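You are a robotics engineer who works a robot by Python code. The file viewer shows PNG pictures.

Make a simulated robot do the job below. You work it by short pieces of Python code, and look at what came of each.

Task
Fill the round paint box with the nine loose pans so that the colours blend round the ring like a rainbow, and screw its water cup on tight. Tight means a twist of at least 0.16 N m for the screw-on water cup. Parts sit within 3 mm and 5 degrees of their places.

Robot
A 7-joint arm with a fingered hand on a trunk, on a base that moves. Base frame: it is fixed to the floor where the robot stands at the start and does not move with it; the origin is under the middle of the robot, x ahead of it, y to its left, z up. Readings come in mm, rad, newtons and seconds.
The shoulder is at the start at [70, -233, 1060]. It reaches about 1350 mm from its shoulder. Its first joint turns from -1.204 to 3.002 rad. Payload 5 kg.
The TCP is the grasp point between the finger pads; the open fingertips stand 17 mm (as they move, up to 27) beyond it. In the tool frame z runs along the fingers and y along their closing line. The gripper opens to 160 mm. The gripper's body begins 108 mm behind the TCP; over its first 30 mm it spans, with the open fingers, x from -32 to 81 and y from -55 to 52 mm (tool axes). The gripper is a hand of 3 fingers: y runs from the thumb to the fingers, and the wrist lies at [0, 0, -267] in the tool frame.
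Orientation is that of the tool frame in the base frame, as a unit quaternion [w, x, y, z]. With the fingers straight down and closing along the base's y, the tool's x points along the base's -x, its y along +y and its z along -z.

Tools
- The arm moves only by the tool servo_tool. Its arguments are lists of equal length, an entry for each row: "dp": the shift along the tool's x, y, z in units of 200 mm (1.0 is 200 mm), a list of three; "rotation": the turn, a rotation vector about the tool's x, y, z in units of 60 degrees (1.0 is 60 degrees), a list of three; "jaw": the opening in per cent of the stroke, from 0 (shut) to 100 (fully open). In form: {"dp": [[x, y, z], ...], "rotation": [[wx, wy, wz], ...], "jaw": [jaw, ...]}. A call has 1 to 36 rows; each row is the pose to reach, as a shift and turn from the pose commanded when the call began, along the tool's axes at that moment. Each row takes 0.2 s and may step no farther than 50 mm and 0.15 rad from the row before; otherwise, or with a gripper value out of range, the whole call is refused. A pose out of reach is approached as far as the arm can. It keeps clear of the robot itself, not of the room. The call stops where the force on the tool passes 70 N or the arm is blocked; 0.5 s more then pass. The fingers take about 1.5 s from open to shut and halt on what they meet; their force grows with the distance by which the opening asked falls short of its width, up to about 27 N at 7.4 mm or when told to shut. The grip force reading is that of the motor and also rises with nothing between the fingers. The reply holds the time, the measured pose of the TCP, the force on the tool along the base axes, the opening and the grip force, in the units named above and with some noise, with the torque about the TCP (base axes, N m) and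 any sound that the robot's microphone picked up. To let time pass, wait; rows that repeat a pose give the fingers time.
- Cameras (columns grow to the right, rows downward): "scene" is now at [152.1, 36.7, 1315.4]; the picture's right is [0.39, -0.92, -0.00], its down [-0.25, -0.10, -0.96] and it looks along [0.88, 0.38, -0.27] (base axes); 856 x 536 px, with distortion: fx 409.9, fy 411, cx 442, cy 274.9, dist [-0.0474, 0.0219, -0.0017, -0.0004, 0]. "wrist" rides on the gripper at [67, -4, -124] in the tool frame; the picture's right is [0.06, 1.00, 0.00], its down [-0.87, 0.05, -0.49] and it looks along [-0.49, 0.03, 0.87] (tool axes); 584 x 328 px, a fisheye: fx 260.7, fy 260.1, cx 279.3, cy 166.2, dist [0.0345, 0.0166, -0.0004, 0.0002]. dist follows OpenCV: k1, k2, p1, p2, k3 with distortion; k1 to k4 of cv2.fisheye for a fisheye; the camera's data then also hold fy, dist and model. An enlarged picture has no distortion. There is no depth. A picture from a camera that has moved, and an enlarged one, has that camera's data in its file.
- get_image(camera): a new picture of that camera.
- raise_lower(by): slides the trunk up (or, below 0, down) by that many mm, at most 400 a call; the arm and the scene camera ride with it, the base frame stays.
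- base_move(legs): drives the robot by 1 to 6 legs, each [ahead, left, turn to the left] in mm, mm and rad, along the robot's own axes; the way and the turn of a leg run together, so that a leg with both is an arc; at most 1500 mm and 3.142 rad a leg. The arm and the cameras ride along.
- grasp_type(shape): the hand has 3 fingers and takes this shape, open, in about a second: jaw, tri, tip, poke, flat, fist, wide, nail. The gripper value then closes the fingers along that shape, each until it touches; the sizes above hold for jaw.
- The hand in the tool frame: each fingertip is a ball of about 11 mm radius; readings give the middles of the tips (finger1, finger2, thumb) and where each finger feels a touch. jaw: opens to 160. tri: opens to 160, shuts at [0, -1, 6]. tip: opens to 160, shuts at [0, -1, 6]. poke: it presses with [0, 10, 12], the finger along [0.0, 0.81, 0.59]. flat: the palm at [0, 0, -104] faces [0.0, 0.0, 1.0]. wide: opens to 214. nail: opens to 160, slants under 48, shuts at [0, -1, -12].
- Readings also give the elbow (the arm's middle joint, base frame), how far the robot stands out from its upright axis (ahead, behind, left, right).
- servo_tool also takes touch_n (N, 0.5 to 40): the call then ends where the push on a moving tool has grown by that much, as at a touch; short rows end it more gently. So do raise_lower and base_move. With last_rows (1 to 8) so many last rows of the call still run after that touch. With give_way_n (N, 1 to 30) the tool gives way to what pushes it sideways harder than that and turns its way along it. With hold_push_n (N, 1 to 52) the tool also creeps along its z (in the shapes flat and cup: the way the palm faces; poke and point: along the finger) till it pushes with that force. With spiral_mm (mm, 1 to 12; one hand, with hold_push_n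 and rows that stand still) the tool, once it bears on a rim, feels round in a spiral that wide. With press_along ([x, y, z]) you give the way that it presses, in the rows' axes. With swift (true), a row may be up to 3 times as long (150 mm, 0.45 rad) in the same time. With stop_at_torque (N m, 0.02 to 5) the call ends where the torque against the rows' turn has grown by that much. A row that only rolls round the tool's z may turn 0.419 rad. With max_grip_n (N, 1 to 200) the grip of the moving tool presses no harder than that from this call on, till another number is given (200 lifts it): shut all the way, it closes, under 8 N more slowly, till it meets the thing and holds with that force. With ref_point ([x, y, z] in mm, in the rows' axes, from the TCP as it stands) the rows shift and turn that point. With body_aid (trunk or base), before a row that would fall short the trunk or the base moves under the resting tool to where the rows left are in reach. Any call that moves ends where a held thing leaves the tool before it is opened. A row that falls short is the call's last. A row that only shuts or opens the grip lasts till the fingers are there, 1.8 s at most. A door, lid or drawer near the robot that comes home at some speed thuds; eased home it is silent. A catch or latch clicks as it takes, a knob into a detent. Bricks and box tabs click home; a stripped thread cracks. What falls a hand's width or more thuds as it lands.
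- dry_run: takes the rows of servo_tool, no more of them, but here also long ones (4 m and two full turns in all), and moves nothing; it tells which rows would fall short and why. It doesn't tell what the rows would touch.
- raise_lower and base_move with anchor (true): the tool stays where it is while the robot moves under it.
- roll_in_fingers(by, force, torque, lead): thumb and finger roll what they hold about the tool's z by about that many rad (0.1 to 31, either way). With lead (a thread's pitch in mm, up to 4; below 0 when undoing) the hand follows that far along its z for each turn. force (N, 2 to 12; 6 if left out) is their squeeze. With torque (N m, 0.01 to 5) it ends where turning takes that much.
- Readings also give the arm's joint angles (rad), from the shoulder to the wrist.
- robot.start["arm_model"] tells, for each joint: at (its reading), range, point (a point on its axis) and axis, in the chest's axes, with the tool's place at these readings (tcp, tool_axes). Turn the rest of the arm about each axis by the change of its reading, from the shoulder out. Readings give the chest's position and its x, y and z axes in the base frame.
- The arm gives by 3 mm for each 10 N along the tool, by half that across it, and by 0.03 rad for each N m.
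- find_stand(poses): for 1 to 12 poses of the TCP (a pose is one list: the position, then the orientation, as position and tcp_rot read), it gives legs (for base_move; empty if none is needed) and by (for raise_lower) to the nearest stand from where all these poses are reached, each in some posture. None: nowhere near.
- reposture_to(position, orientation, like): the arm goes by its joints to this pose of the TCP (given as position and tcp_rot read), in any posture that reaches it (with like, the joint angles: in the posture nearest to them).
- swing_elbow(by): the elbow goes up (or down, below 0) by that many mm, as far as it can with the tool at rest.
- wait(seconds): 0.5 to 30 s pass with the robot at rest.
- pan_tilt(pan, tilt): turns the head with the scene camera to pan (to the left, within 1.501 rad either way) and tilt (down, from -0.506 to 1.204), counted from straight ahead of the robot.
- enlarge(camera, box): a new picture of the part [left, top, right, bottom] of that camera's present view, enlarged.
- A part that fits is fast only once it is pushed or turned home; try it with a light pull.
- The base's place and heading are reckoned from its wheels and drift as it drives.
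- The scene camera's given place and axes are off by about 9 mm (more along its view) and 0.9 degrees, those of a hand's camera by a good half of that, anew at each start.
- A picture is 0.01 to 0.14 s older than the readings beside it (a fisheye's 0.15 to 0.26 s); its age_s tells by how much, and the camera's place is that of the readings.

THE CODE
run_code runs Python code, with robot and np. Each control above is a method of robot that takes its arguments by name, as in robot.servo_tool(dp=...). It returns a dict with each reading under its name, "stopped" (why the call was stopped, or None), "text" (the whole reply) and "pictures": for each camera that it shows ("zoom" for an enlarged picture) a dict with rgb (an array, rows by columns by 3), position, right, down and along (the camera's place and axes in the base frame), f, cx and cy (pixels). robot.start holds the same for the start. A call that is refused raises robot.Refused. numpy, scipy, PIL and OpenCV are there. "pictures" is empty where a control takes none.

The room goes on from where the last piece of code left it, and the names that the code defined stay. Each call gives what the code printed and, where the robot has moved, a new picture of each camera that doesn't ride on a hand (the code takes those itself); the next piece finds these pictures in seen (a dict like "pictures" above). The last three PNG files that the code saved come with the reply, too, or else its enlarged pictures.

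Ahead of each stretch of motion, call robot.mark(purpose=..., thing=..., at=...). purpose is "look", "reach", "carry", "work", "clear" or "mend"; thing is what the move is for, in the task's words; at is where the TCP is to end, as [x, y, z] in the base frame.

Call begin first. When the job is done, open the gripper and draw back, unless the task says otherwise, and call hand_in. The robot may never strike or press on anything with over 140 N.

Request:
begin()

```text
The code runs in /workdir/runs/start0.
clock: 0.0
position: [664.2, -205.6, 1052.9]
tcp_rot: [0.0, 0.001, 1.0, 0.0]
force: [0.3, -0.1, -0.8]
torque: [0.01, 0.0, 0.0]
gripper_width: 160.1
grip_force: 0.1
shape: jaw
fingertips: [[14.8, 89.8, 7.5], [-15.5, 90.4, 7.4], [0.5, -92.6, 5.2]]
joint angles: [2.443, 0.642, -2.018, 1.929, -1.461, 0.668, 1.166]
elbow: [386.7, -541.8, 1411.5]
trunk travel left (down, up): [-450.0, 490.0]
robot x, y, heading: [2.6, 0.4, -0.003]
stands out: [727.0, 280.0, 280.0, 641.0]
chest position: [4.5, -4.3, 1059.0]
chest axes: [[1.0, 0.0, -0.0038], [0.0, 1.0, 0.0037], [0.0038, -0.0037, 1.0]]
head pan, tilt: [0.405, 0.274]
at 0 s; pictures: scene
```

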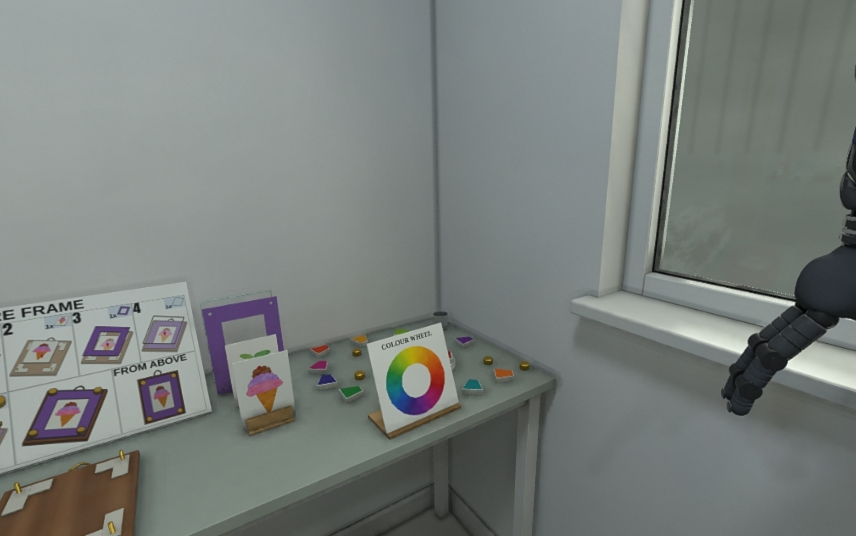

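```python
s=robot.start
for k,v in s.items():
    if k not in('pictures','text'): print(k,v)
for k,p in s['pictures'].items(): print(k,{a:b for a,b in p.items() if a!='rgb'})
r=robot.enlarge(camera='scene',box=[290,290,560,460])
print(r['text'])
w=robot.get_image(camera='wrist')
from PIL import Image
Image.fromarray(r['pictures']['zoom']['rgb']).save('z.png')
Image.fromarray(w['pictures']['wrist']['rgb']).save('w.png')
print({a:b for a,b in w['pictures']['wrist'].items() if a!='rgb'})
print({a:b for a,b in r['pictures']['zoom'].items() if a!='rgb'})
```

```text
stopped None
clock 0.0
position [664.2, -205.6, 1052.9]
tcp_rot [0.0, 0.001, 1.0, 0.0]
force [0.3, -0.1, -0.8]
torque [0.01, 0.0, 0.0]
gripper_width 160.1
grip_force 0.1
shape jaw
fingertips [[14.8, 89.8, 7.5], [-15.5, 90.4, 7.4], [0.5, -92.6, 5.2]]
joint angles [2.443, 0.642, -2.018, 1.929, -1.461, 0.668, 1.166]
elbow [386.7, -541.8, 1411.5]
trunk travel left (down, up) [-450.0, 490.0]
robot x, y, heading [2.6, 0.4, -0.003]
stands out [727.0, 280.0, 280.0, 641.0]
chest position [4.5, -4.3, 1059.0]
chest axes [[1.0, 0.0, -0.0038], [0.0, 1.0, 0.0037], [0.0038, -0.0037, 1.0]]
head pan, tilt [0.405, 0.274]
arm_model {'at': [2.44346, 0.64176, -2.0176, 1.92807, -1.46102, 0.66811, 1.16518], 'range': [[-1.15192, 2.96706], [-0.40143, 2.56563], [-2.56563, 2.56563], [0.03491, 2.51327], [-1.46608, 1.46608], [-2.00713, 2.00713], [-3.00197, 3.00197]], 'point': [[66.0, -141.3, 1.3], [66.0, -229.2, 1.7], [152.3, -329.7, 105.7], [379.3, -536.9, 353.8], [599.6, -172.7, 339.6], [653.7, -196.2, 266.2], [654.0, -196.6, 211.2]], 'axis': [[0.0, -1.0, 0.0037], [0.7685, -0.0024, -0.6398], [0.5125, -0.5963, 0.6179], [-0.5276, 0.349, 0.7745], [0.7171, -0.3058, 0.6263], [0.3949, 0.9187, -0.0035], [0.0065, -0.0066, -1.0]], 'slides': [False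, False, False, False, False, False, False], 'tcp': [655.4, -198.0, -0.5], 'tool_axes': [[-1.0, 0.0003, -0.0065], [0.0003, 1.0, -0.0066], [0.0065, -0.0066, -1.0]]}
scene {'position': array([ 152.1,   36.7, 1315.4]), 'right': array([ 0.394 , -0.9191, -0.0049]), 'down': array([-0.2522, -0.1029, -0.9622]), 'along': array([ 0.8839,  0.3803, -0.2723]), 'f': 409.9, 'cx': 442.0, 'cy': 274.9, 'fy': 411.0, 'dist': array([-0.0474,  0.0219, -0.0017, -0.0004,  0.    ]), 'model': 'radial', 'age_s': 0.014}
wrist {'position': array([ 597.3, -210.4, 1176. ]), 'right': array([-6.170e-02,  9.981e-01,  1.000e-04]), 'down': array([0.8703, 0.0537, 0.4896]), 'along': array([ 0.4886,  0.0303, -0.8719]), 'f': 260.7, 'cx': 279.3, 'cy': 166.2, 'fy': 260.1, 'dist': array([ 0.0345,  0.0166, -0.0004,  0.0002]), 'model': 'fisheye', 'age_s': 0.194}
3.11 times; it has an f, cx and cy of its own
{'position': array([ 597.3, -210.4, 1176. ]), 'right': array([-6.170e-02,  9.981e-01,  1.000e-04]), 'down': array([0.8703, 0.0537, 0.4896]), 'along': array([ 0.4886,  0.0303, -0.8719]), 'f': 260.7, 'cx': 279.3, 'cy': 166.2, 'fy': 260.1, 'dist': array([ 0.0345,  0.0166, -0.0004,  0.0002]), 'model': 'fisheye', 'age_s': 0.194}
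{'position': array([ 152.1,   36.7, 1315.4]), 'right': array([ 0.394 , -0.9191, -0.0049]), 'down': array([-0.2522, -0.1029, -0.9622]), 'along': array([ 0.8839,  0.3803, -0.2723]), 'f': 1273.8, 'cx': 481.6, 'cy': -46.8, 'age_s': 0.014}
at 0 s; pictures: z.png, w.png
```

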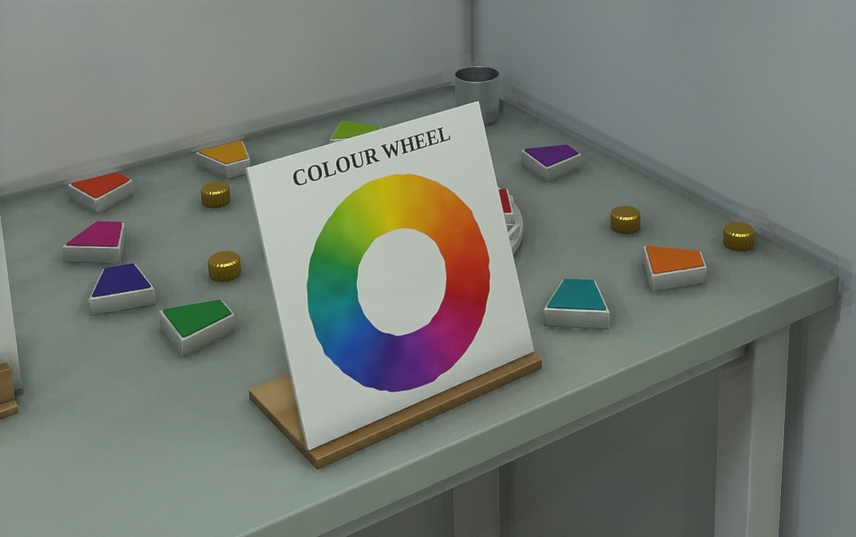

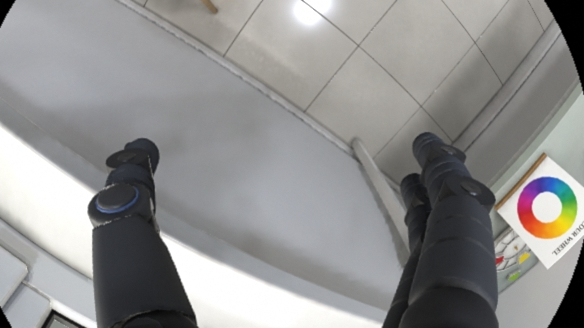

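```python
import cv2
from scipy.spatial.transform import Rotation as Rot
np.set_printoptions(precision=3,suppress=True)
def Kd(p):
    return np.array([[p['f'],0,p['cx']],[0,p.get('fy',p['f']),p['cy']],[0,0,1.]])
def camR(p): return np.array([p['right'],p['down'],p['along']]).T
def ray(p,uv):
    uv=np.array(uv,float).reshape(-1,1,2)
    K=Kd(p)
    if p.get('model')=='fisheye': n=cv2.fisheye.undistortPoints(uv,K,np.array(p['dist'],float))
    elif p.get('dist') is not None: n=cv2.undistortPointsIter(uv,K,np.array(p['dist'],float),None,None,(3,50,1e-10)) if hasattr(cv2,'undistortPointsIter') else cv2.undistortPoints(uv,K,np.array(p['dist'],float))
    else: n=cv2.undistortPoints(uv,K,None)
    n=n.reshape(-1,2); d=np.c_[n,np.ones(len(n))]@camR(p).T
    return d/np.linalg.norm(d,axis=1)[:,None]
def onz(p,uv,z):
    d=ray(p,uv); o=np.array(p['position']); t=(z-o[2])/d[:,2]
    return o+d*t[:,None]
def proj(p,X):
    X=np.array(X,float).reshape(-1,3); c=(X-p['position'])@camR(p); K=Kd(p)
    if p.get('model')=='fisheye': u=cv2.fisheye.projectPoints(c.reshape(-1,1,3),np.zeros(3),np.zeros(3),K,np.array(p['dist'],float))[0]
    else: u=cv2.projectPoints(c,np.zeros(3),np.zeros(3),K,np.array(p['dist'],float) if p.get('dist') is not None else None)[0]
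    return u.reshape(-1,2)
def tri(obs):
    A=np.zeros((3,3));b=np.zeros(3)
    for p,uv in obs:
        d=ray(p,uv)[0];M=np.eye(3)-np.outer(d,d);A+=M;b+=M@p['position']
    X=np.linalg.solve(A,b)
    return X,[np.linalg.norm(np.cross(X-p['position'],ray(p,uv)[0])) for p,uv in obs]
S0=s['pictures']['scene'];W0=w['pictures']['wrist'];Z0=r['pictures']['zoom']
print(tri([(Z0,(401,282)),(W0,(547,207))]))
print(tri([(Z0,(309,450)),(W0,(544,153))]))
print(tri([(Z0,(535,353)),(W0,(498,209))]))
z=robot.enlarge(camera='wrist',box=[460,130,584,328]); Image.fromarray(z['pictures']['zoom']['rgb']).save('z.png')
for zz in (700,750,800):
  print(zz,onz(S0,[(555,378),(441,313),(190,530),(0,440),(130,535)],zz))
```

```text
(array([826.08 , 386.532, 878.503]), [np.float64(4.249646341133213), np.float64(4.24964634113317)])
(array([737.026, 407.929, 798.171]), [np.float64(0.33547253978727226), np.float64(0.3354725397870675)])
(array([881.071, 311.993, 809.958]), [np.float64(3.922623683264484), np.float64(3.9226236832642263)])
700 [[1258.468  154.499  700.   ]
 [1615.083  671.555  700.   ]
 [ 482.562  659.57   700.   ]
 [ 470.647 1287.99   700.   ]
 [ 434.518  745.329  700.   ]]
750 [[1168.578  144.928  750.   ]
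 [1496.219  619.974  750.   ]
 [ 455.712  608.963  750.   ]
 [ 444.765 1186.325  750.   ]
 [ 411.572  687.754  750.   ]]
800 [[1078.688  135.357  800.   ]
 [1377.355  568.394  800.   ]
 [ 428.863  558.356  800.   ]
 [ 418.884 1084.66   800.   ]
 [ 388.626  630.179  800.   ]]
at 0 s; pictures: z.png
```

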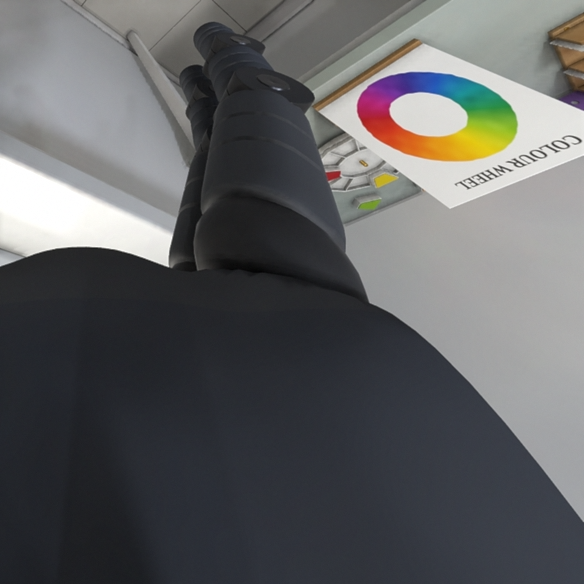

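```python
th=np.radians(57)
V=np.array([np.cos(th),np.sin(th),0]);U=np.array([np.sin(th),-np.cos(th),0])
def uv_(X): X=np.atleast_2d(X); return np.c_[X@U,X@V,X[:,2]]
names=dict(redor=(100,184),yelor=(225,152),yelgr=(355,130),violet=(551,155),orange=(675,258),teal=(577,294),green=(197,316),bluevi=(122,278),magenta=(95,235))
for k,p in names.items():
    X=onz(Z0,p,810); print(k,X,uv_(X))
print('cup',uv_(onz(Z0,(480,122),795)))
print('boxedge',uv_(onz(Z0,(522,225),805)))
print('card base',uv_(onz(Z0,[(250,402),(317,467),(542,366)],795)))
print('card top',uv_(tri([(Z0,(247,168)),(z['pictures']['zoom'],(640,140))])[0]), uv_(tri([(Z0,(479,101)),(z['pictures']['zoom'],(450,209))])[0]))
print('table',uv_(onz(S0,[(555,378),(441,313),(190,530),(300,345)],795)))
print('corner', uv_(onz(Z0,[(838,278),(480,90),(0,198),(245,535)],795)))
for zz in (900,950,1000): print('sill',uv_(onz(S0,[(571,300),(620,291),(856,362)],zz)))
print('floor',uv_(onz(S0,[(440,517),(470,535)],0)))
```

```text
redor [[969.702 759.874 810.   ]] [[ 399.403 1165.421  810.   ]]
yelor [[1069.618  695.473  810.   ]] [[ 518.275 1165.828  810.   ]]
yelgr [[1161.665  606.934  810.   ]] [[ 643.694 1141.706  810.   ]]
violet [[1181.222  410.008  810.   ]] [[767.35  987.201 810.   ]]
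orange [[1039.189  253.741  810.   ]] [[733.34  778.788 810.   ]]
teal [[958.617 307.405 810.   ]] [[636.54  779.912 810.   ]]
green [[823.215 552.377 810.   ]] [[389.56  911.617 810.   ]]
bluevi [[845.559 637.318 810.   ]] [[362.037 995.025 810.   ]]
magenta [[892.446 701.768 810.   ]] [[ 366.258 1074.613  810.   ]]
cup [[ 774.704 1117.725  795.   ]]
boxedge [[670.951 898.809 805.   ]]
card base [[387.461 814.978 795.   ]
 [394.742 730.431 795.   ]
 [573.51  738.343 795.   ]]
card top [[394.385 811.146 972.43 ]] [[570.488 811.214 973.706]]
table [[ 837.961  706.714  795.   ]
 [ 852.737 1237.656  795.   ]
 [  55.068  707.559  795.   ]
 [ 367.204 1254.277  795.   ]]
corner [[ 836.554  702.877  795.   ]
 [ 823.045 1190.125  795.   ]
 [ 324.83  1219.496  795.   ]
 [ 333.641  700.378  795.   ]]
sill [[1089.707  875.112  900.   ]
 [1292.349  840.972  900.   ]
 [1265.817  260.983  900.   ]]
sill [[ 971.492  783.454  950.   ]
 [1149.742  753.423  950.   ]
 [1126.404  243.246  950.   ]]
sill [[ 853.276  691.796 1000.   ]
 [1007.136  665.875 1000.   ]
 [ 986.991  225.508 1000.   ]]
floor [[ 784.609 1150.074    0.   ]
 [ 831.486 1022.114    0.   ]]
at 0 s; pictures: none, as the robot has not moved
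```

```python
print('wall/floor',uv_(onz(W0,[(135,0),(230,62),(305,112),(345,142)],0)))
for zz in (950,1000,1020,1040): print('sill',zz,uv_(onz(W0,[(0,128),(90,190),(200,252),(330,305)],zz)), uv_(onz(S0,[(571,300),(700,333),(856,376)],zz)))
print('thing on floor',onz(W0,(213,12),0),uv_(onz(W0,(213,12),0)))
Image.fromarray(W0['rgb']).resize((1168,656),Image.LANCZOS).save('w.png')
print(robot.dry_run(dp=[[0,0,0.5]],rotation=[[0,0,0]],jaw=[100]))
```

```text
wall/floor [[ 841.123 -493.667    0.   ]
 [ 849.282   50.099    0.   ]
 [ 838.877  464.814    0.   ]
 [ 837.44   723.921    0.   ]]
sill 950 [[ 893.81  -112.899  950.   ]
 [ 887.017   53.431  950.   ]
 [ 884.043  217.828  950.   ]
 [ 878.73   447.719  950.   ]] [[ 971.492  783.454  950.   ]
 [1027.852  476.403  950.   ]
 [1056.872  229.358  950.   ]]
sill 1000 [[ 832.244  -54.989 1000.   ]
 [ 826.954   74.543 1000.   ]
 [ 824.637  202.569 1000.   ]
 [ 820.5    381.599 1000.   ]] [[ 853.276  691.796 1000.   ]
 [ 901.925  426.761 1000.   ]
 [ 926.974  213.521 1000.   ]]
sill 1020 [[ 807.617  -31.824 1020.   ]
 [ 802.928   82.987 1020.   ]
 [ 800.875  196.465 1020.   ]
 [ 797.208  355.151 1020.   ]] [[ 805.99   655.133 1020.   ]
 [ 851.554  406.904 1020.   ]
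 [ 875.014  207.186 1020.   ]]
sill 1040 [[ 782.991   -8.66  1040.   ]
 [ 778.903   91.432 1040.   ]
 [ 777.113  190.362 1040.   ]
 [ 773.916  328.703 1040.   ]] [[ 758.704  618.47  1040.   ]
 [ 801.183  387.047 1040.   ]
 [ 823.055  200.851 1040.   ]]
thing on floor [[ 516.874 -499.418    0.   ]] [[ 705.489 -137.338    0.   ]]
{'stopped': None, 'text': 'every row is in reach\nfingertips at the last pose, as now bent (base frame): [[647.0, -115.0, 946.0], [677.0, -115.0, 946.0], [662.0, -297.0, 948.0]]', 'every row is in reach': '', 'fingertips at the last pose, as now bent (base frame)': [[647.0, -115.0, 946.0], [677.0, -115.0, 946.0], [662.0, -297.0, 948.0]], 'pictures': {}}
at 0 s; pictures: scene, w.png
```

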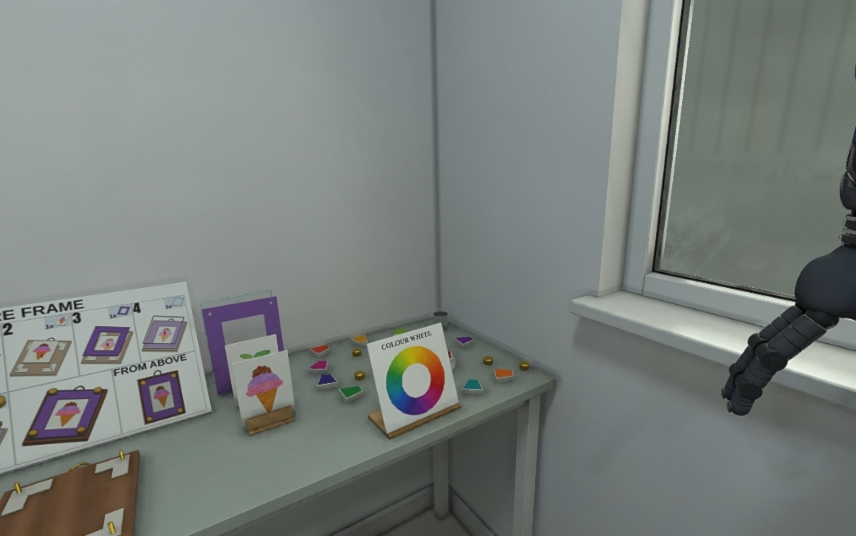

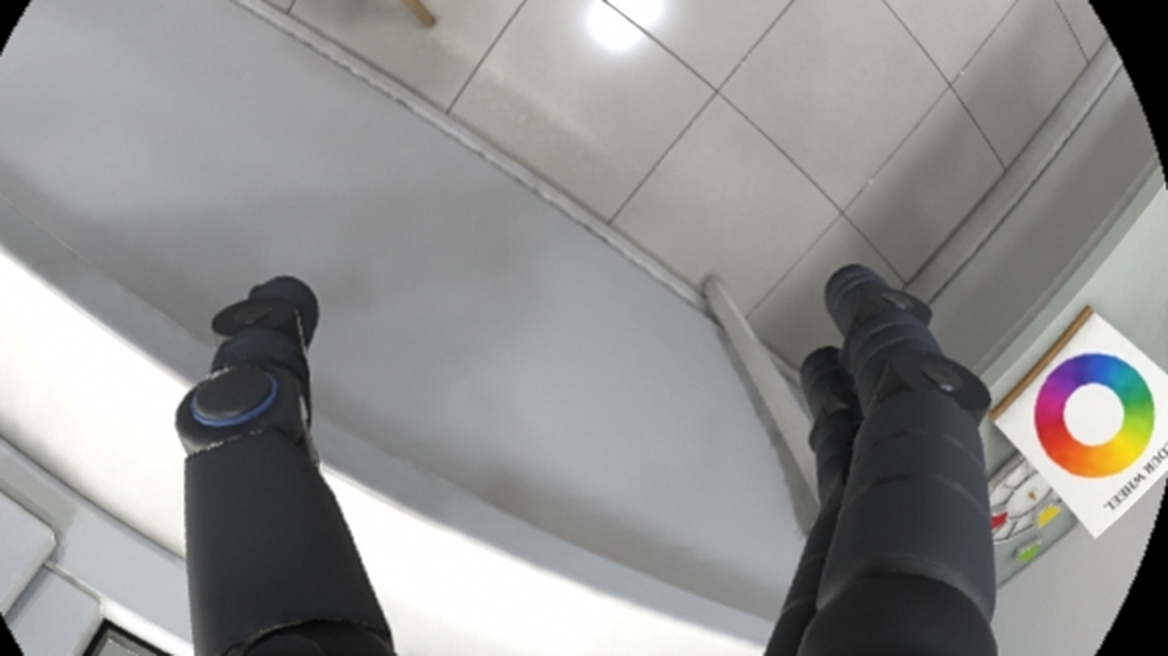

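```python
am=s['arm_model']; AT=np.array(am['at']);RG=np.array(am['range']);PT=np.array(am['point']);AX=np.array(am['axis']);AX/=np.linalg.norm(AX,axis=1)[:,None]
TA=np.array(am['tool_axes']).T
def fk(q):
    R=np.eye(3);t=np.zeros(3);pts=[];axs=[]
    for i in range(7):
        pts.append(R@PT[i]+t);axs.append(R@AX[i])
        Ri=Rot.from_rotvec(AX[i]*(q[i]-AT[i])).as_matrix()
        t=R@(PT[i]-Ri@PT[i])+t;R=R@Ri
    return R@np.array(am['tcp'])+t,R@TA,np.array(pts),np.array(axs)
from scipy.optimize import least_squares
def ik(p,Rm,q0,wq=0.3,elb=None):
    def f(q):
        P,R,pts,_=fk(q)
        e=[P-p,300*Rot.from_matrix(R@Rm.T).as_rotvec(),wq*(q-q0)]
        if elb is not None: e.append(0.003*(pts[3]-elb))
        return np.concatenate(e)
    so=least_squares(f,np.clip(q0,RG[:,0]+1e-3,RG[:,1]-1e-3),bounds=(RG[:,0],RG[:,1]))
    return so.x,np.linalg.norm(so.fun[:6])
def Rdown(yaw):
    # yaw = direction (base azimuth) of the tool's y (thumb->fingers)
    y=np.array([np.cos(yaw),np.sin(yaw),0]);zz=np.array([0,0,-1.]);return np.array([np.cross(y,zz),y,zz]).T
print(Rdown(np.pi/2))
def test(ub,vb,hd,dz,targets):
    B=ub*U+vb*V+[0,0,1059+dz];Rb=Rot.from_euler('z',hd).as_matrix()
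    for n,(u,v,zz) in targets.items():
        p=Rb.T@(u*U+v*V+[0,0,zz]-B)
        q,e=ik(p,Rdown(np.pi/2),AT)
        el=Rb@fk(q)[2][3]+B
        print(n,q.round(2),round(e,1),uv_(el).round())
T=dict(box=(590,970,810),orange=(733,779,810),teal=(637,780,810),green=(390,912,810),redor=(399,1165,810),cup=(775,1118,830),violet=(767,987,810))
for dz in(0,200,400):
    print(dz);test(100,340,th,dz,T)
```

```text
[[-1.  0.  0.]
 [ 0.  1.  0.]
 [ 0.  0. -1.]]
0
box [ 2.32  1.13 -2.31  2.   -1.41  0.25  0.77] 0.0 [[ 826.  615. 1224.]]
orange [ 2.54  1.38 -2.57  2.07 -1.47  0.15  0.61] 129.0 [[ 877.  502. 1148.]]
teal [ 2.61  1.31 -2.57  2.31 -1.47  0.21  0.88] 72.8 [[ 865.  517. 1192.]]
green [ 2.23  0.92 -2.16  2.28 -1.29  0.27  1.29] 0.0 [[ 755.  708. 1272.]]
redor [ 2.1   0.64 -2.23  1.63 -1.22  0.41  0.92] 0.0 [[ 639.  821. 1281.]]
cup [ 2.27  0.95 -2.52  1.36 -1.31  0.46  0.28] 0.0 [[ 771.  690. 1263.]]
violet [ 2.42  1.23 -2.46  1.7  -1.47  0.25  0.36] 0.0 [[ 850.  567. 1202.]]
200
box [ 2.03  1.1  -2.41  1.95 -1.1   0.04  0.77] 0.0 [[ 819.  664. 1360.]]
orange [ 2.09  1.68 -2.26  2.1  -1.45 -0.13  0.43] 0.0 [[ 891.  388. 1225.]]
teal [ 2.11  1.56 -2.36  2.26 -1.37 -0.14  0.68] 0.0 [[ 890.  450. 1258.]]
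green [ 1.91  0.87 -2.28  2.21 -1.09 -0.07  1.24] 0.0 [[ 740.  775. 1370.]]
redor [ 1.85  0.62 -2.27  1.59 -1.03  0.22  0.95] 0.0 [[ 633.  867. 1373.]]
cup [ 2.    0.96 -2.52  1.36 -1.03  0.35  0.38] 0.0 [[ 777.  726. 1376.]]
violet [ 2.11  1.22 -2.51  1.68 -1.12  0.14  0.4 ] 0.0 [[ 848.  606. 1347.]]
400
box [ 1.69  0.98 -2.46  1.77 -0.78 -0.07  0.73] 0.0 [[ 782.  740. 1473.]]
orange [ 1.81  1.45 -2.57  1.92 -0.84 -0.2   0.37] 0.0 [[ 884.  499. 1453.]]
teal [ 1.75  1.32 -2.57  2.05 -0.8  -0.29  0.58] 0.0 [[ 868.  569. 1461.]]
green [ 1.6   0.77 -2.35  2.   -0.85 -0.27  1.11] 0.0 [[ 702.  827. 1449.]]
redor [ 1.59  0.54 -2.32  1.4  -0.84  0.13  0.91] 0.0 [[ 595.  902. 1446.]]
cup [ 1.65  0.88 -2.5   1.2  -0.76  0.33  0.44] 0.0 [[ 747.  783. 1465.]]
violet [ 1.72  1.08 -2.54  1.51 -0.74  0.12  0.45] 0.0 [[ 814.  691. 1476.]]
at 0 s; pictures: none, as the robot has not moved
```

```python
for st in [(-20,380,th,250),(-20,380,th,350),(-50,380,th,350),(-20,390,th+0.2,350)]:
    print(st);test(*st,T)
```

```text
(-20, 380, np.float64(0.9948376736367679), 250)
box [ 2.04  1.27 -2.5   1.85 -1.08  0.01  0.51] 0.0 [[ 739.  625. 1371.]]
orange [ 1.96  1.8  -2.18  1.89 -1.38 -0.15  0.1 ] 0.0 [[ 763.  363. 1255.]]
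teal [ 1.99  1.76 -2.26  2.08 -1.37 -0.19  0.32] 0.0 [[ 766.  385. 1259.]]
green [ 1.93  1.11 -2.41  2.19 -1.06 -0.15  0.97] 0.0 [[ 700.  712. 1382.]]
redor [ 1.84  0.78 -2.35  1.61 -0.97  0.17  0.8 ] 0.0 [[ 587.  854. 1398.]]
cup [ 1.92  1.04 -2.57  1.2  -0.97  0.4   0.2 ] 0.0 [[ 682.  742. 1388.]]
violet [ 2.07  1.31 -2.57  1.5  -1.07  0.16  0.17] 0.0 [[ 746.  606. 1364.]]
(-20, 380, np.float64(0.9948376736367679), 350)
box [ 1.85  1.19 -2.54  1.77 -0.86 -0.02  0.52] 0.0 [[ 722.  675. 1448.]]
orange [ 1.89  1.71 -2.39  1.81 -1.09 -0.15  0.08] 0.0 [[ 769.  405. 1370.]]
teal [ 1.91  1.66 -2.47  1.98 -1.07 -0.24  0.28] 0.0 [[ 771.  432. 1376.]]
green [ 1.75  1.04 -2.44  2.08 -0.88 -0.24  0.92] 0.0 [[ 681.  752. 1438.]]
redor [ 1.69  0.74 -2.37  1.52 -0.86  0.13  0.79] 0.0 [[ 568.  879. 1440.]]
cup [ 1.74  0.99 -2.57  1.12 -0.8   0.42  0.26] 0.0 [[ 666.  774. 1437.]]
violet [ 1.84  1.23 -2.57  1.43 -0.85  0.19  0.22] 0.0 [[ 732.  653. 1438.]]
(-50, 380, np.float64(0.9948376736367679), 350)
box [ 1.87  1.21 -2.56  1.72 -0.86  0.01  0.46] 0.0 [[ 697.  664. 1447.]]
orange [ 1.88  1.71 -2.38  1.75 -1.09 -0.12  0.02] 0.0 [[ 739.  403. 1370.]]
teal [ 1.91  1.68 -2.44  1.93 -1.08 -0.21  0.21] 0.0 [[ 740.  420. 1373.]]
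green [ 1.77  1.08 -2.46  2.06 -0.88 -0.22  0.85] 0.0 [[ 665.  729. 1440.]]
redor [ 1.7   0.77 -2.38  1.5  -0.85  0.14  0.75] 0.0 [[ 550.  869. 1441.]]
cup [ 1.71  0.98 -2.57  1.05 -0.8   0.47  0.22] 0.0 [[ 635.  776. 1428.]]
violet [ 1.82  1.23 -2.57  1.36 -0.84  0.23  0.17] 0.0 [[ 702.  654. 1435.]]
(-20, 390, np.float64(1.1948376736367678), 350)
box [ 1.95  1.58 -2.5   1.82 -1.03 -0.13  0.21] 0.0 [[ 737.  637. 1390.]]
orange [ 1.67  2.01 -2.17  1.83 -1.09 -0.17 -0.2 ] 0.0 [[ 744.  403. 1369.]]
teal [ 1.73  1.99 -2.24  2.02 -1.12 -0.27 -0.02] 0.0 [[ 745.  412. 1357.]]
green [ 1.85  1.35 -2.56  2.16 -0.92 -0.31  0.67] 0.0 [[ 695.  751. 1423.]]
redor [ 1.78  1.01 -2.48  1.65 -0.84  0.06  0.61] 0.0 [[ 584.  902. 1451.]]
cup [ 1.85  1.32 -2.57  1.21 -0.9   0.31 -0.04] 0.0 [[ 687.  767. 1427.]]
violet [ 1.92  1.62 -2.46  1.47 -1.04  0.04 -0.13] 0.0 [[ 741.  619. 1384.]]
at 0 s; pictures: none, as the robot has not moved
```

```python
def show(r,keys=('stopped','clock','position','tcp_rot','force','torque','gripper_width','grip_force','joint angles','elbow')):
    print({k:r.get(k) for k in keys})
tgt=-70*U+380*V
a_,b_=np.sin(th)/th,(1-np.cos(th))/th
leg=np.linalg.solve([[a_,-b_],[b_,a_]],tgt[:2]);print(tgt,leg)
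tcp_end=tgt+Rot.from_euler('z',th).apply([664,-205,0])+[0,0,1383]
robot.mark(purpose='reach',thing='paint box and loose pans',at=[float(x) for x in tcp_end])
r=robot.raise_lower(by=330);show(r)
r=robot.base_move(legs=[[float(leg[0]),float(leg[1]),float(th)]]);print(r['text'])
r=robot.pan_tilt(pan=-0.90,tilt=0.84);print(r['text'])
```

```text
[148.256 356.82    0.   ] [313.311 253.148]
{'stopped': None, 'clock': 4.6, 'position': [664.1, -206.1, 1382.1], 'tcp_rot': [0.0, 0.001, 1.0, 0.001], 'force': [-0.3, 0.0, -1.0], 'torque': [0.0, 0.0, -0.01], 'gripper_width': 160.1, 'grip_force': 0.1, 'joint angles': [2.443, 0.642, -2.016, 1.93, -1.461, 0.67, 1.168], 'elbow': [386.8, -541.2, 1739.1]}
clock: 8.2
position: [675.0, 792.0, 1381.7]
tcp_rot: [-0.001, -0.477, 0.879, 0.001]
force: [0.3, -0.4, -1.1]
torque: [-0.02, 0.03, 0.01]
gripper_width: 160.2
grip_force: 0.1
shape: jaw
fingertips: [[14.6, 90.6, 6.0], [-15.0, 89.4, 5.6], [0.5, -92.6, 5.2]]
joint angles: [2.445, 0.642, -2.016, 1.93, -1.463, 0.672, 1.168]
elbow: [805.0, 375.1, 1737.7]
trunk travel left (down, up): [-779.0, 161.0]
robot x, y, heading: [140.1, 346.9, 0.998]
stands out: [728.0, 280.0, 280.0, 642.0]
chest position: [148.0, 350.9, 1389.6]
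chest axes: [[0.5435, 0.8394, -0.0041], [-0.8394, 0.5435, 0.0037], [0.0053, 0.0014, 1.0]]
head pan, tilt: [0.405, 0.274]
clock: 10.1
position: [675.0, 791.8, 1381.7]
tcp_rot: [-0.001, -0.477, 0.879, 0.001]
force: [0.0, -0.6, -0.2]
torque: [0.06, 0.03, -0.03]
gripper_width: 160.2
grip_force: 0.2
shape: jaw
fingertips: [[14.6, 90.6, 6.0], [-15.0, 89.4, 5.6], [0.5, -92.6, 5.2]]
joint angles: [2.445, 0.641, -2.016, 1.929, -1.461, 0.672, 1.168]
elbow: [803.9, 375.3, 1737.8]
trunk travel left (down, up): [-779.0, 161.0]
robot x, y, heading: [140.1, 346.8, 0.998]
stands out: [728.0, 280.0, 280.0, 642.0]
chest position: [147.9, 350.4, 1389.6]
chest axes: [[0.5436, 0.8393, -0.0038], [-0.8393, 0.5436, 0.0038], [0.0053, 0.0011, 1.0]]
head pan, tilt: [-0.901, 0.841]
at 10 s; pictures: scene
```

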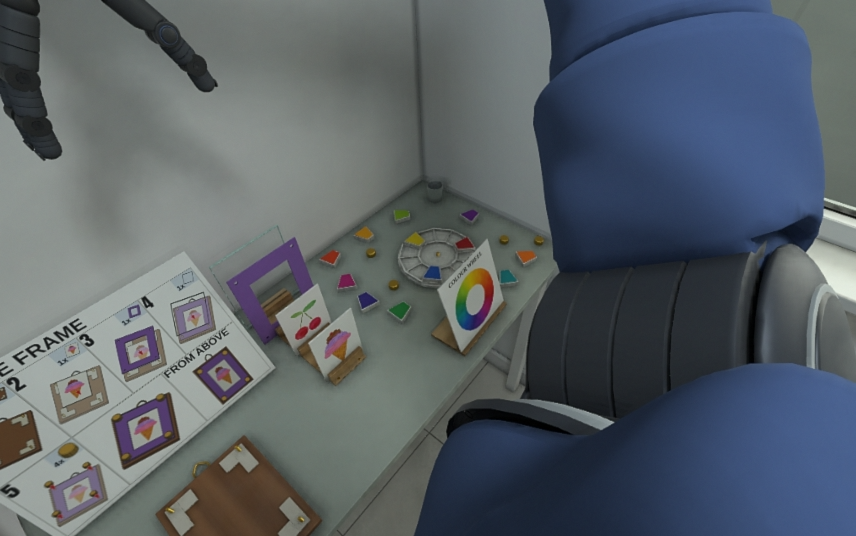

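```python
def zoom(cam,box,name=None):
    p=robot.enlarge(camera=cam,box=[int(b) for b in box])['pictures']['zoom']
    if name: Image.fromarray(p['rgb']).save(name)
    return p
def grab(cam,name=None,k=1):
    p=robot.get_image(camera=cam)['pictures'][cam]
    if name:
        im=Image.fromarray(p['rgb']); im.resize((im.width*k,im.height*k),Image.LANCZOS).save(name)
    return p
def meta(p): return {a:b for a,b in p.items() if a!='rgb'}
S1=grab('scene');print(meta(S1))
Z1=zoom('scene',[310,170,560,330],'a.png');print(meta(Z1))
Z1b=zoom('scene',[370,212,510,300],'b.png');print(meta(Z1b))
W1=grab('wrist','w.png',2)
```

```text
{'position': array([ 263. ,  399.9, 1588. ]), 'right': array([ 0.096, -0.995,  0.001]), 'down': array([-0.745, -0.072, -0.663]), 'along': array([ 0.66 ,  0.063, -0.749]), 'f': 409.9, 'cx': 442.0, 'cy': 274.9, 'fy': 411.0, 'dist': array([-0.047,  0.022, -0.002, -0.   ,  0.   ]), 'model': 'radial', 'age_s': 0.02}
{'position': array([ 263. ,  399.9, 1588. ]), 'right': array([ 0.096, -0.995,  0.001]), 'down': array([-0.745, -0.072, -0.663]), 'along': array([ 0.66 ,  0.063, -0.749]), 'f': 1370.1, 'cx': 451.5, 'cy': 351.5, 'age_s': 0.02}
{'position': array([ 263. ,  399.9, 1588. ]), 'right': array([ 0.096, -0.995,  0.001]), 'down': array([-0.745, -0.072, -0.663]), 'along': array([ 0.66 ,  0.063, -0.749]), 'f': 2500.3, 'cx': 440.0, 'cy': 383.2, 'age_s': 0.02}
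at 10 s; pictures: a.png, b.png, w.png
```

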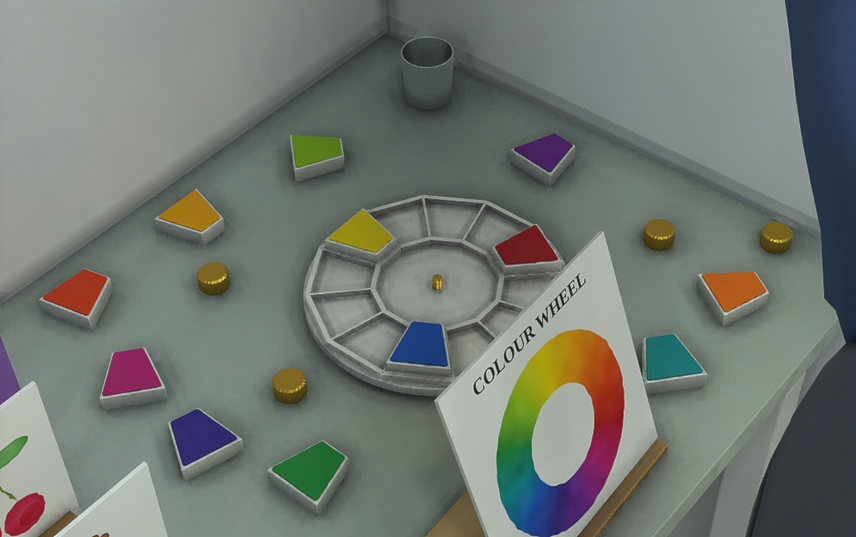

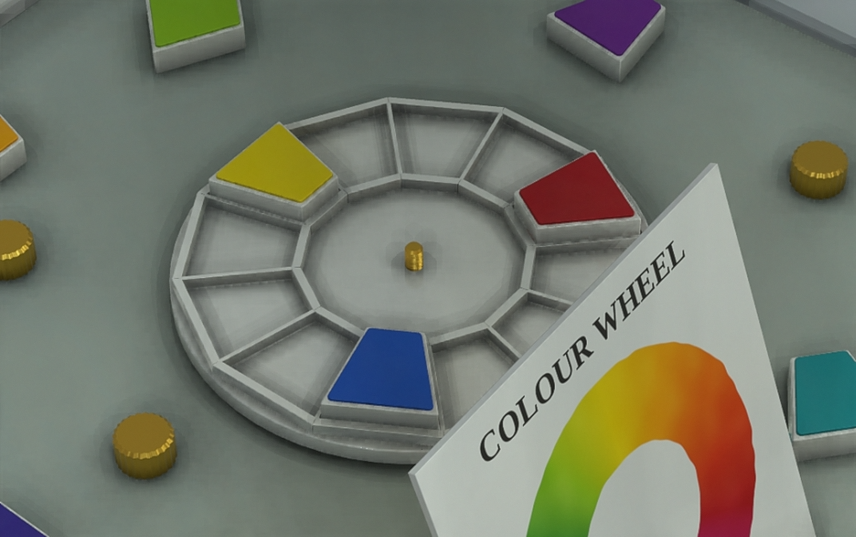

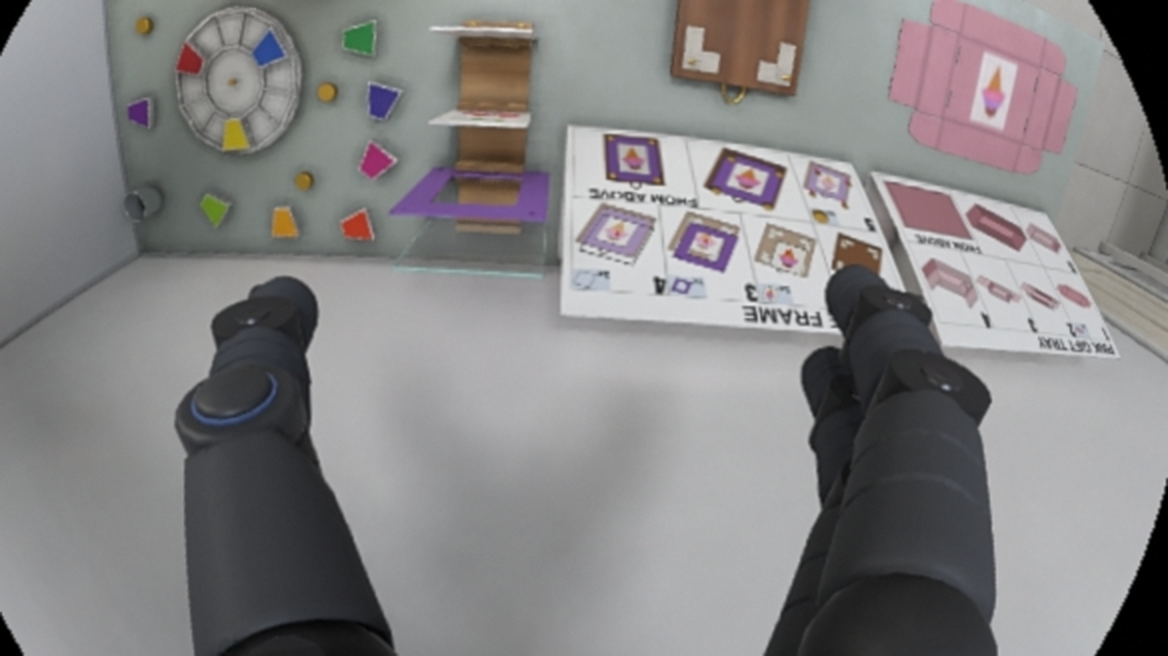

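```python
ZW1=zoom('wrist',[55,0,205,125],'a.png');print(meta(ZW1),ZW1['rgb'].shape)
ZW1b=zoom('wrist',[80,0,160,80],'b.png');print(meta(ZW1b),ZW1b['rgb'].shape)
Zc=zoom('scene',[410,172,460,208],'c.png');print(meta(Zc))
```

```text
{'position': array([ 641. ,  734.6, 1505.7]), 'right': array([-0.872,  0.49 ,  0.002]), 'down': array([0.428, 0.759, 0.49 ]), 'along': array([ 0.238,  0.428, -0.872]), 'f': 581.1, 'cx': 754.9, 'cy': 619.7, 'age_s': 0.2} (584, 584, 3)
{'position': array([ 641. ,  734.6, 1505.7]), 'right': array([-0.872,  0.49 ,  0.002]), 'down': array([0.428, 0.759, 0.49 ]), 'along': array([ 0.238,  0.428, -0.872]), 'f': 1015.3, 'cx': 1097.1, 'cy': 936.5, 'age_s': 0.2} (584, 584, 3)
{'position': array([ 263. ,  399.9, 1588. ]), 'right': array([ 0.096, -0.995,  0.001]), 'down': array([-0.745, -0.072, -0.663]), 'along': array([ 0.66 ,  0.063, -0.749]), 'f': 6096.1, 'cx': 532.0, 'cy': 1528.9, 'age_s': 0.02}
at 10 s; pictures: a.png, b.png, c.png
```

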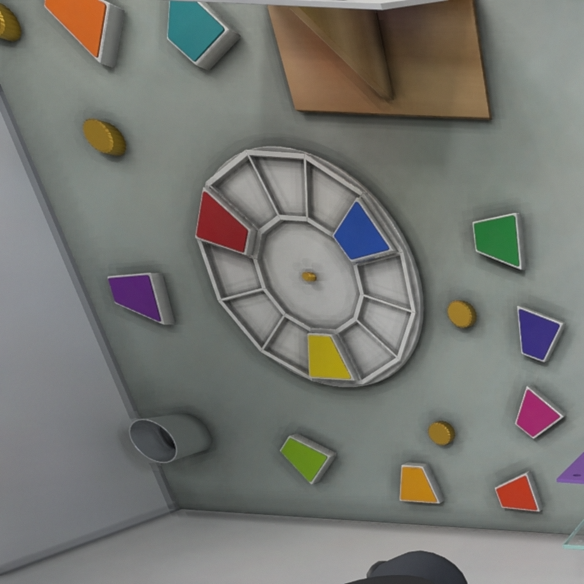

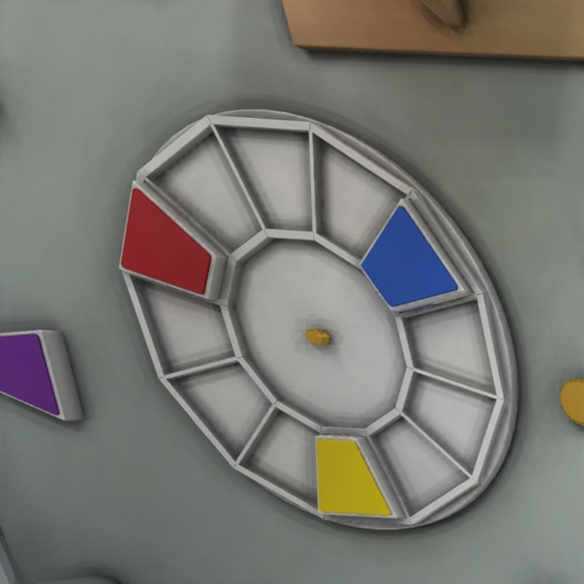

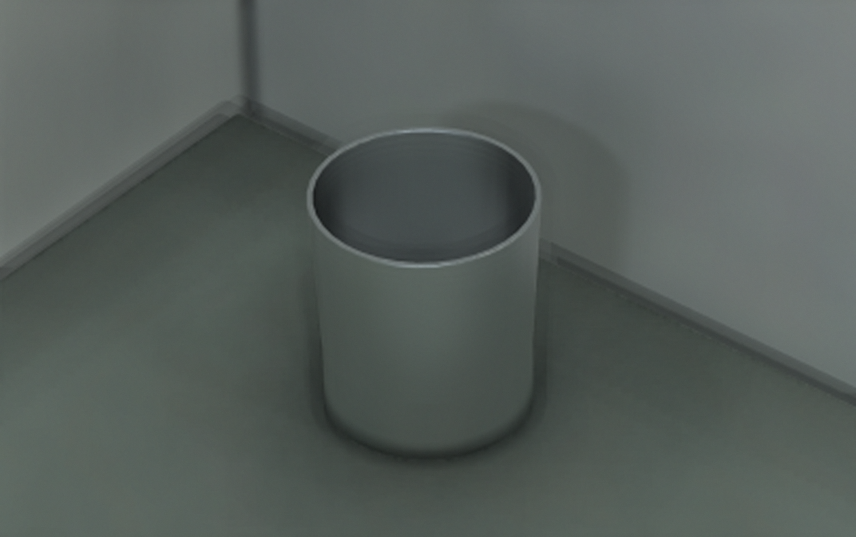

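```python
import itertools
def quad(p,uv0,rad=None,dbg=None):
    img=p['rgb'].astype(np.float32);H,W_=img.shape[:2]
    x,y=int(round(uv0[0])),int(round(uv0[1]))
    if not(3<=x<W_-3 and 3<=y<H-3): return None
    ch=img-img.mean(2,keepdims=True)
    c0=np.median(ch[y-3:y+4,x-3:x+4].reshape(-1,3),0)
    if np.linalg.norm(c0)<15: return None
    t=(ch@c0)/(c0@c0); off=np.linalg.norm(ch-t[...,None]*c0,axis=2)/np.linalg.norm(c0)
    t=np.where(off<0.45,t,0).astype(np.float32)
    n,lab=cv2.connectedComponents((t>0.5).astype(np.uint8));l=lab[y,x]
    if l==0: return None
    ys,xs=np.where(lab==l)
    if xs.min()<2 or ys.min()<2 or xs.max()>W_-3 or ys.max()>H-3: return None
    x0,y0=max(xs.min()-4,0),max(ys.min()-4,0);x1,y1=xs.max()+5,ys.max()+5
    m=cv2.dilate((lab==l).astype(np.uint8),np.ones((5,5)))
    k=4;tt=cv2.resize((t*m)[y0:y1,x0:x1],None,fx=k,fy=k,interpolation=cv2.INTER_LINEAR)
    cs,_=cv2.findContours((tt>0.5).astype(np.uint8),cv2.RETR_EXTERNAL,cv2.CHAIN_APPROX_NONE)
    c=max(cs,key=cv2.contourArea);P=(c[:,0].astype(float)+0.5)/k-0.5+[x0,y0]
    hull=cv2.convexHull(c);L=cv2.arcLength(hull,True)
    for e in np.linspace(0.01,0.1,30):
        ap=cv2.approxPolyDP(hull,e*L,True)
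        if len(ap)<=4:break
    if len(ap)!=4:return None
    Q=(ap[:,0].astype(float)+0.5)/k-0.5+[x0,y0]
    for it in range(3):
        ls=[];res=[]
        for i in range(4):
            a,b=Q[i],Q[(i+1)%4];d=b-a;Ln=np.linalg.norm(d);d/=Ln;nn=np.array([-d[1],d[0]])
            s_=(P-a)@d/Ln;dd=(P-a)@nn
            sel=P[(s_>0.15)&(s_<0.85)&(abs(dd)<max(2.5,0.1*Ln))]
            if len(sel)<5:return None
            mu=sel.mean(0);n_=np.linalg.svd(sel-mu)[2][1];ls.append((n_,n_@mu));res.append(np.std((sel-mu)@n_))
        Q=np.array([np.linalg.solve([ls[i-1][0],ls[i][0]],[ls[i-1][1],ls[i][1]]) for i in range(4)])
    return Q,max(res)
def order(p,Q,z):
    # corners: outer-right, outer-left, inner-left, inner-right (counter-clockwise from above), axis x = outward
    X=onz(p,Q,z)[:,:2]
    ar=sum(X[i-1,0]*X[i,1]-X[i,0]*X[i-1,1] for i in range(4))
    if ar<0:Q=Q[::-1];X=X[::-1]
    Ls=[np.linalg.norm(X[(i+1)%4]-X[i]) for i in range(4)]
    i=(int(np.argmin(Ls))+2)%4
    return np.roll(Q,-i,0),np.roll(X,-i,0)
seedZ1=dict(redor=(78,293),yelor=(190,212),yelgr=(316,150),violet=(545,152),orange=(733,288),teal=(672,357),green=(312,470),bluevi=(203,438),magenta=(132,372),yellow=(362,232),red=(526,247),blue=(420,344))
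seedW1=dict(redor=(517,492),yelor=(418,484),yelgr=(305,459),violet=(136,295),green=(498,238),bluevi=(538,333),magenta=(538,412),yellow=(327,357),red=(222,222),blue=(360,233))
for k in seedZ1:
    q=quad(Z1,seedZ1[k]);Q,X=order(Z1,q[0],810)
    out=[k,round(q[1],2),X.mean(0).round(1),np.array([np.linalg.norm(X[(i+1)%4]-X[i]) for i in range(4)]).round(1)]
    if k in seedW1:
        q2=quad(ZW1,seedW1[k]);Q2,X2=order(ZW1,q2[0],810)
        TT=[tri([(Z1,Q[i]),(ZW1,Q2[i])]) for i in range(4)]
        out+=[np.mean([t[0] for t in TT],0).round(1),round(np.mean([t[1][0] for t in TT]),1)]
    print(*out)
```

```text
redor 0.09 [985.2 763.5] [44.5 42.5 22.3 42.5] [1021.8  781.8  770.7] 0.1
yelor 0.08 [1080.6  694. ] [44.1 43.1 21.9 42.2] [1122.6  708.3  771. ] 0.9
yelgr 0.09 [1172.7  605. ] [44.2 42.2 22.8 42.1] [1218.6  614.3  772.3] 1.5
violet 0.09 [1190.7  404.6] [43.7 42.6 21.7 42.4] [1230.   404.4  778.1] 0.9
orange 0.13 [1038.   247.4] [44.6 42.9 22.5 42.9]
teal 0.11 [960.1 302.2] [44.4 42.8 21.8 42.7]
green 0.09 [831.2 552.1] [44.6 42.9 22.4 42.7] [852.2 558.5 780. ] 1.0
bluevi 0.09 [852.6 640.3] [44.1 42.5 21.6 42.5] [876.3 650.7 777.8] 0.8
magenta 0.1 [906.7 703.4] [43.9 42.4 21.7 42.4] [935.3 717.3 775.1] 0.4
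yellow 0.09 [1069.8  548.8] [45.1 43.7 22.4 43.1] [1091.9  552.6  789.2] 0.5
red 0.11 [1065.4  417.8] [45.1 43.1 22.3 43.4] [1083.8  418.2  792.2] 0.1
blue 0.11 [955.3 488.4] [44.8 43.  22.2 43.7] [970.5 490.7 792.3] 0.5
at 10 s; pictures: none, as the robot has not moved
```

```python
def pose_from(X):
    c=X.mean(0);o=(X[0]+X[1])/2-(X[2]+X[3])/2
    return c,np.degrees(np.arctan2(o[1],o[0]))%360
for k in seedZ1:
    q=quad(Z1,seedZ1[k]);zz=790 if k not in('red','yellow','blue') else 800
    Q,X=order(Z1,q[0],zz);c,a=pose_from(X);print(k,c.round(1),round(a,1),uv_(np.r_[c,zz]).round(0),round((a+33)%360))
Za=zoom('scene',[385,298,415,326],'a.png');Zb=zoom('scene',[405,255,455,292],'b.png')
Zh=zoom('scene',[0,0,260,180],'c.png')
print(meta(Za),meta(Zb))
```

```text
redor [1003.8  772.8] 159.0 [[ 421. 1195.  790.]] 192
yelor [1101.6  701.5] 57.3 [[ 542. 1188.  790.]] 90
yelgr [1196.1  610.3] 104.9 [[ 671. 1163.  790.]] 138
violet [1214.5  404.7] 140.1 [[ 798. 1001.  790.]] 173
orange [1058.   243.5] 113.2 [[755. 780. 790.]] 146
teal [978.1 299.7] 196.4 [[657. 784. 790.]] 229
green [845.8 556. ] 145.4 [[407. 927. 790.]] 178
bluevi [867.8 646.5] 220.6 [[ 376. 1015.  790.]] 254
magenta [923.3 711.2] 198.0 [[ 387. 1099.  790.]] 231
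yellow [1080.1  550.8] 58.1 [[ 606. 1050.  800.]] 91
red [1075.7  418.1] 297.7 [[675. 937. 800.]] 331
blue [964.2 489.5] 177.2 [[542. 936. 800.]] 210
{'position': array([ 263. ,  399.9, 1588. ]), 'right': array([ 0.096, -0.995,  0.001]), 'down': array([-0.745, -0.072, -0.663]), 'along': array([ 0.66 ,  0.063, -0.749]), 'f': 6168.6, 'cx': 1061.0, 'cy': -290.1, 'age_s': 0.02} {'position': array([ 263. ,  399.9, 1588. ]), 'right': array([ 0.096, -0.995,  0.001]), 'down': array([-0.745, -0.072, -0.663]), 'along': array([ 0.66 ,  0.063, -0.749]), 'f': 5956.0, 'cx': 602.5, 'cy': 288.6, 'age_s': 0.02}
at 10 s; pictures: a.png, b.png, c.png
```

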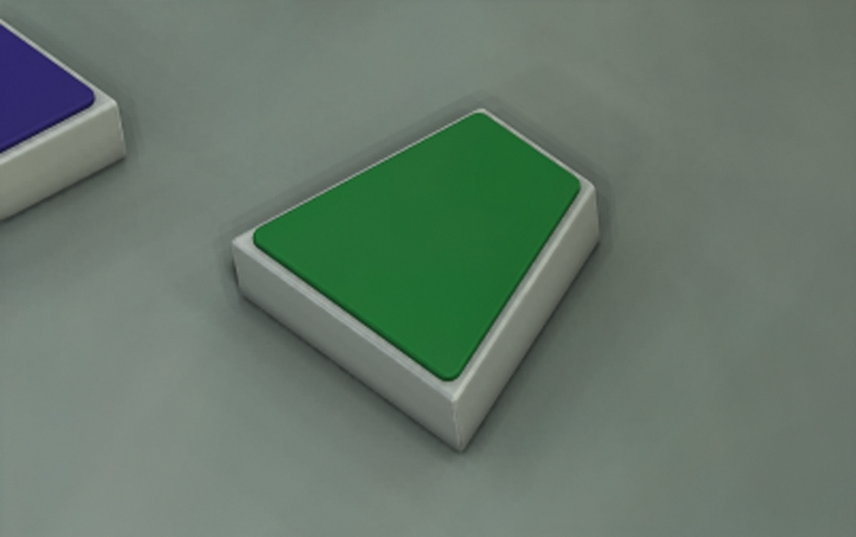

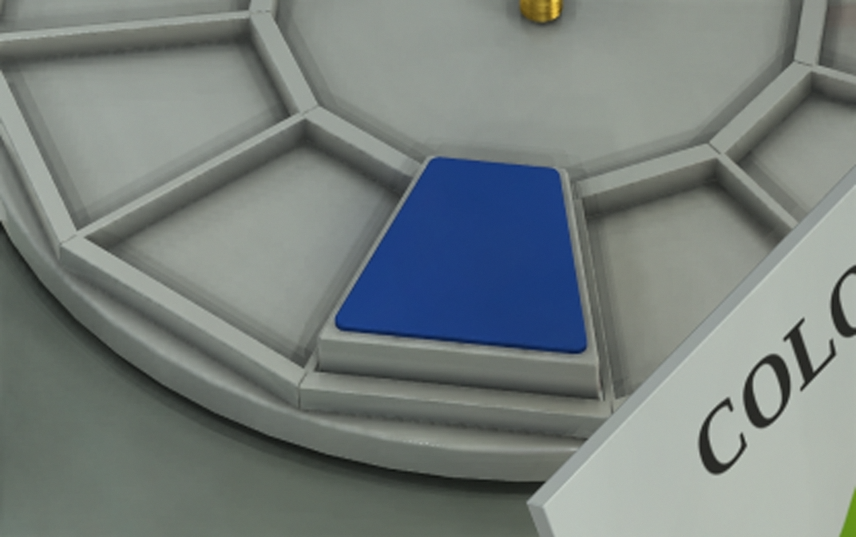

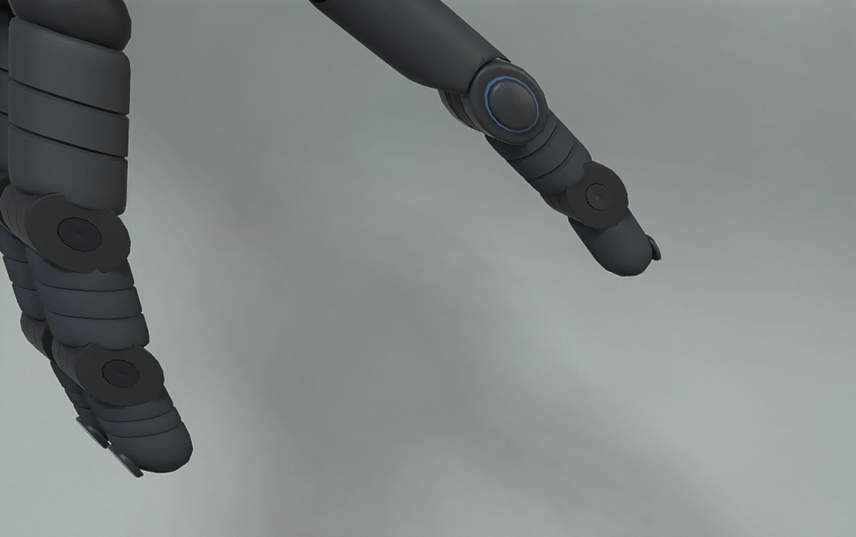

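```python
for n,a,b in [('mat',(296,238),(195,107)),('glass',(279,226),(196.5,134)),('cherry',(317,284),(214.5,62.5)),('ice',(351,308),(215,15.5))]:
    X,e=tri([(S1,a),(W1,b)]);print(n,X.round(),uv_(X).round(),e[0])
for zt in (955,970): print('cardtop',uv_(onz(Z1,[(437,402),(603,232)],zt)).round())
print('cardtop',[uv_(tri([(Z1,a),(ZW1,b)])[0]) for a,b in[((437,402),(385,9))]])
for zt in(765,780):
  print('walls',uv_(onz(Z1,[(388,36),(0,303),(820,240)],zt)).round(),uv_(onz(ZW1,[(178,509),(584,530),(0,90)],zt)).round())
  print('cardbase',uv_(onz(Z1,[(667,446)],zt+8)).round(),uv_(onz(ZW1,[(296,110),(490,118)],zt+6)).round())
print('stud',tri([(Z1b,(414,246)),(ZW1b,(314,336))]))
print('cup',tri([(Zc,(424,197)),(ZW1,(154,441))]), tri([(Zc,(428,400)),(ZW1,(190,433))]))
```

```text
mat [872. 776. 981.] [[ 308. 1126.  981.]] 1.7982149076581118
glass [908. 829. 978.] [[ 310. 1189.  978.]] 2.0115858029890634
cherry [797. 720. 922.] [[ 276. 1037.  922.]] 1.0979543690470521
ice [740. 632. 923.] [[277. 933. 923.]] 1.9058927535413628
cardtop [[405. 809. 955.]
 [588. 814. 955.]]
cardtop [[395. 801. 970.]
 [574. 806. 970.]]
cardtop [array([[403.815, 810.48 , 951.068]])]
walls [[ 865. 1246.  765.]
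 [ 382. 1257.  765.]
 [ 872.  762.  765.]] [[ 879. 1261.  765.]
 [ 347. 1257.  765.]
 [ 873.  841.  765.]]
cardbase [[594. 742. 773.]] [[590. 839. 771.]
 [403. 833. 771.]]
walls [[ 850. 1232.  780.]
 [ 375. 1243.  780.]
 [ 856.  757.  780.]] [[ 864. 1255.  780.]
 [ 343. 1251.  780.]
 [ 858.  843.  780.]]
cardbase [[583. 737. 788.]] [[581. 841. 786.]
 [398. 836. 786.]]
stud (array([1047.925,  487.218,  787.274]), [np.float64(1.1014781422498146), np.float64(1.1014781422500382)])
cup (array([1323.768,  523.376,  809.282]), [np.float64(1.7757574175892594), np.float64(1.7757574175892554)]) (array([1329.335,  523.06 ,  752.784]), [np.float64(3.1460333558189024), np.float64(3.1460333558192284)])
at 10 s; pictures: none, as the robot has not moved
```

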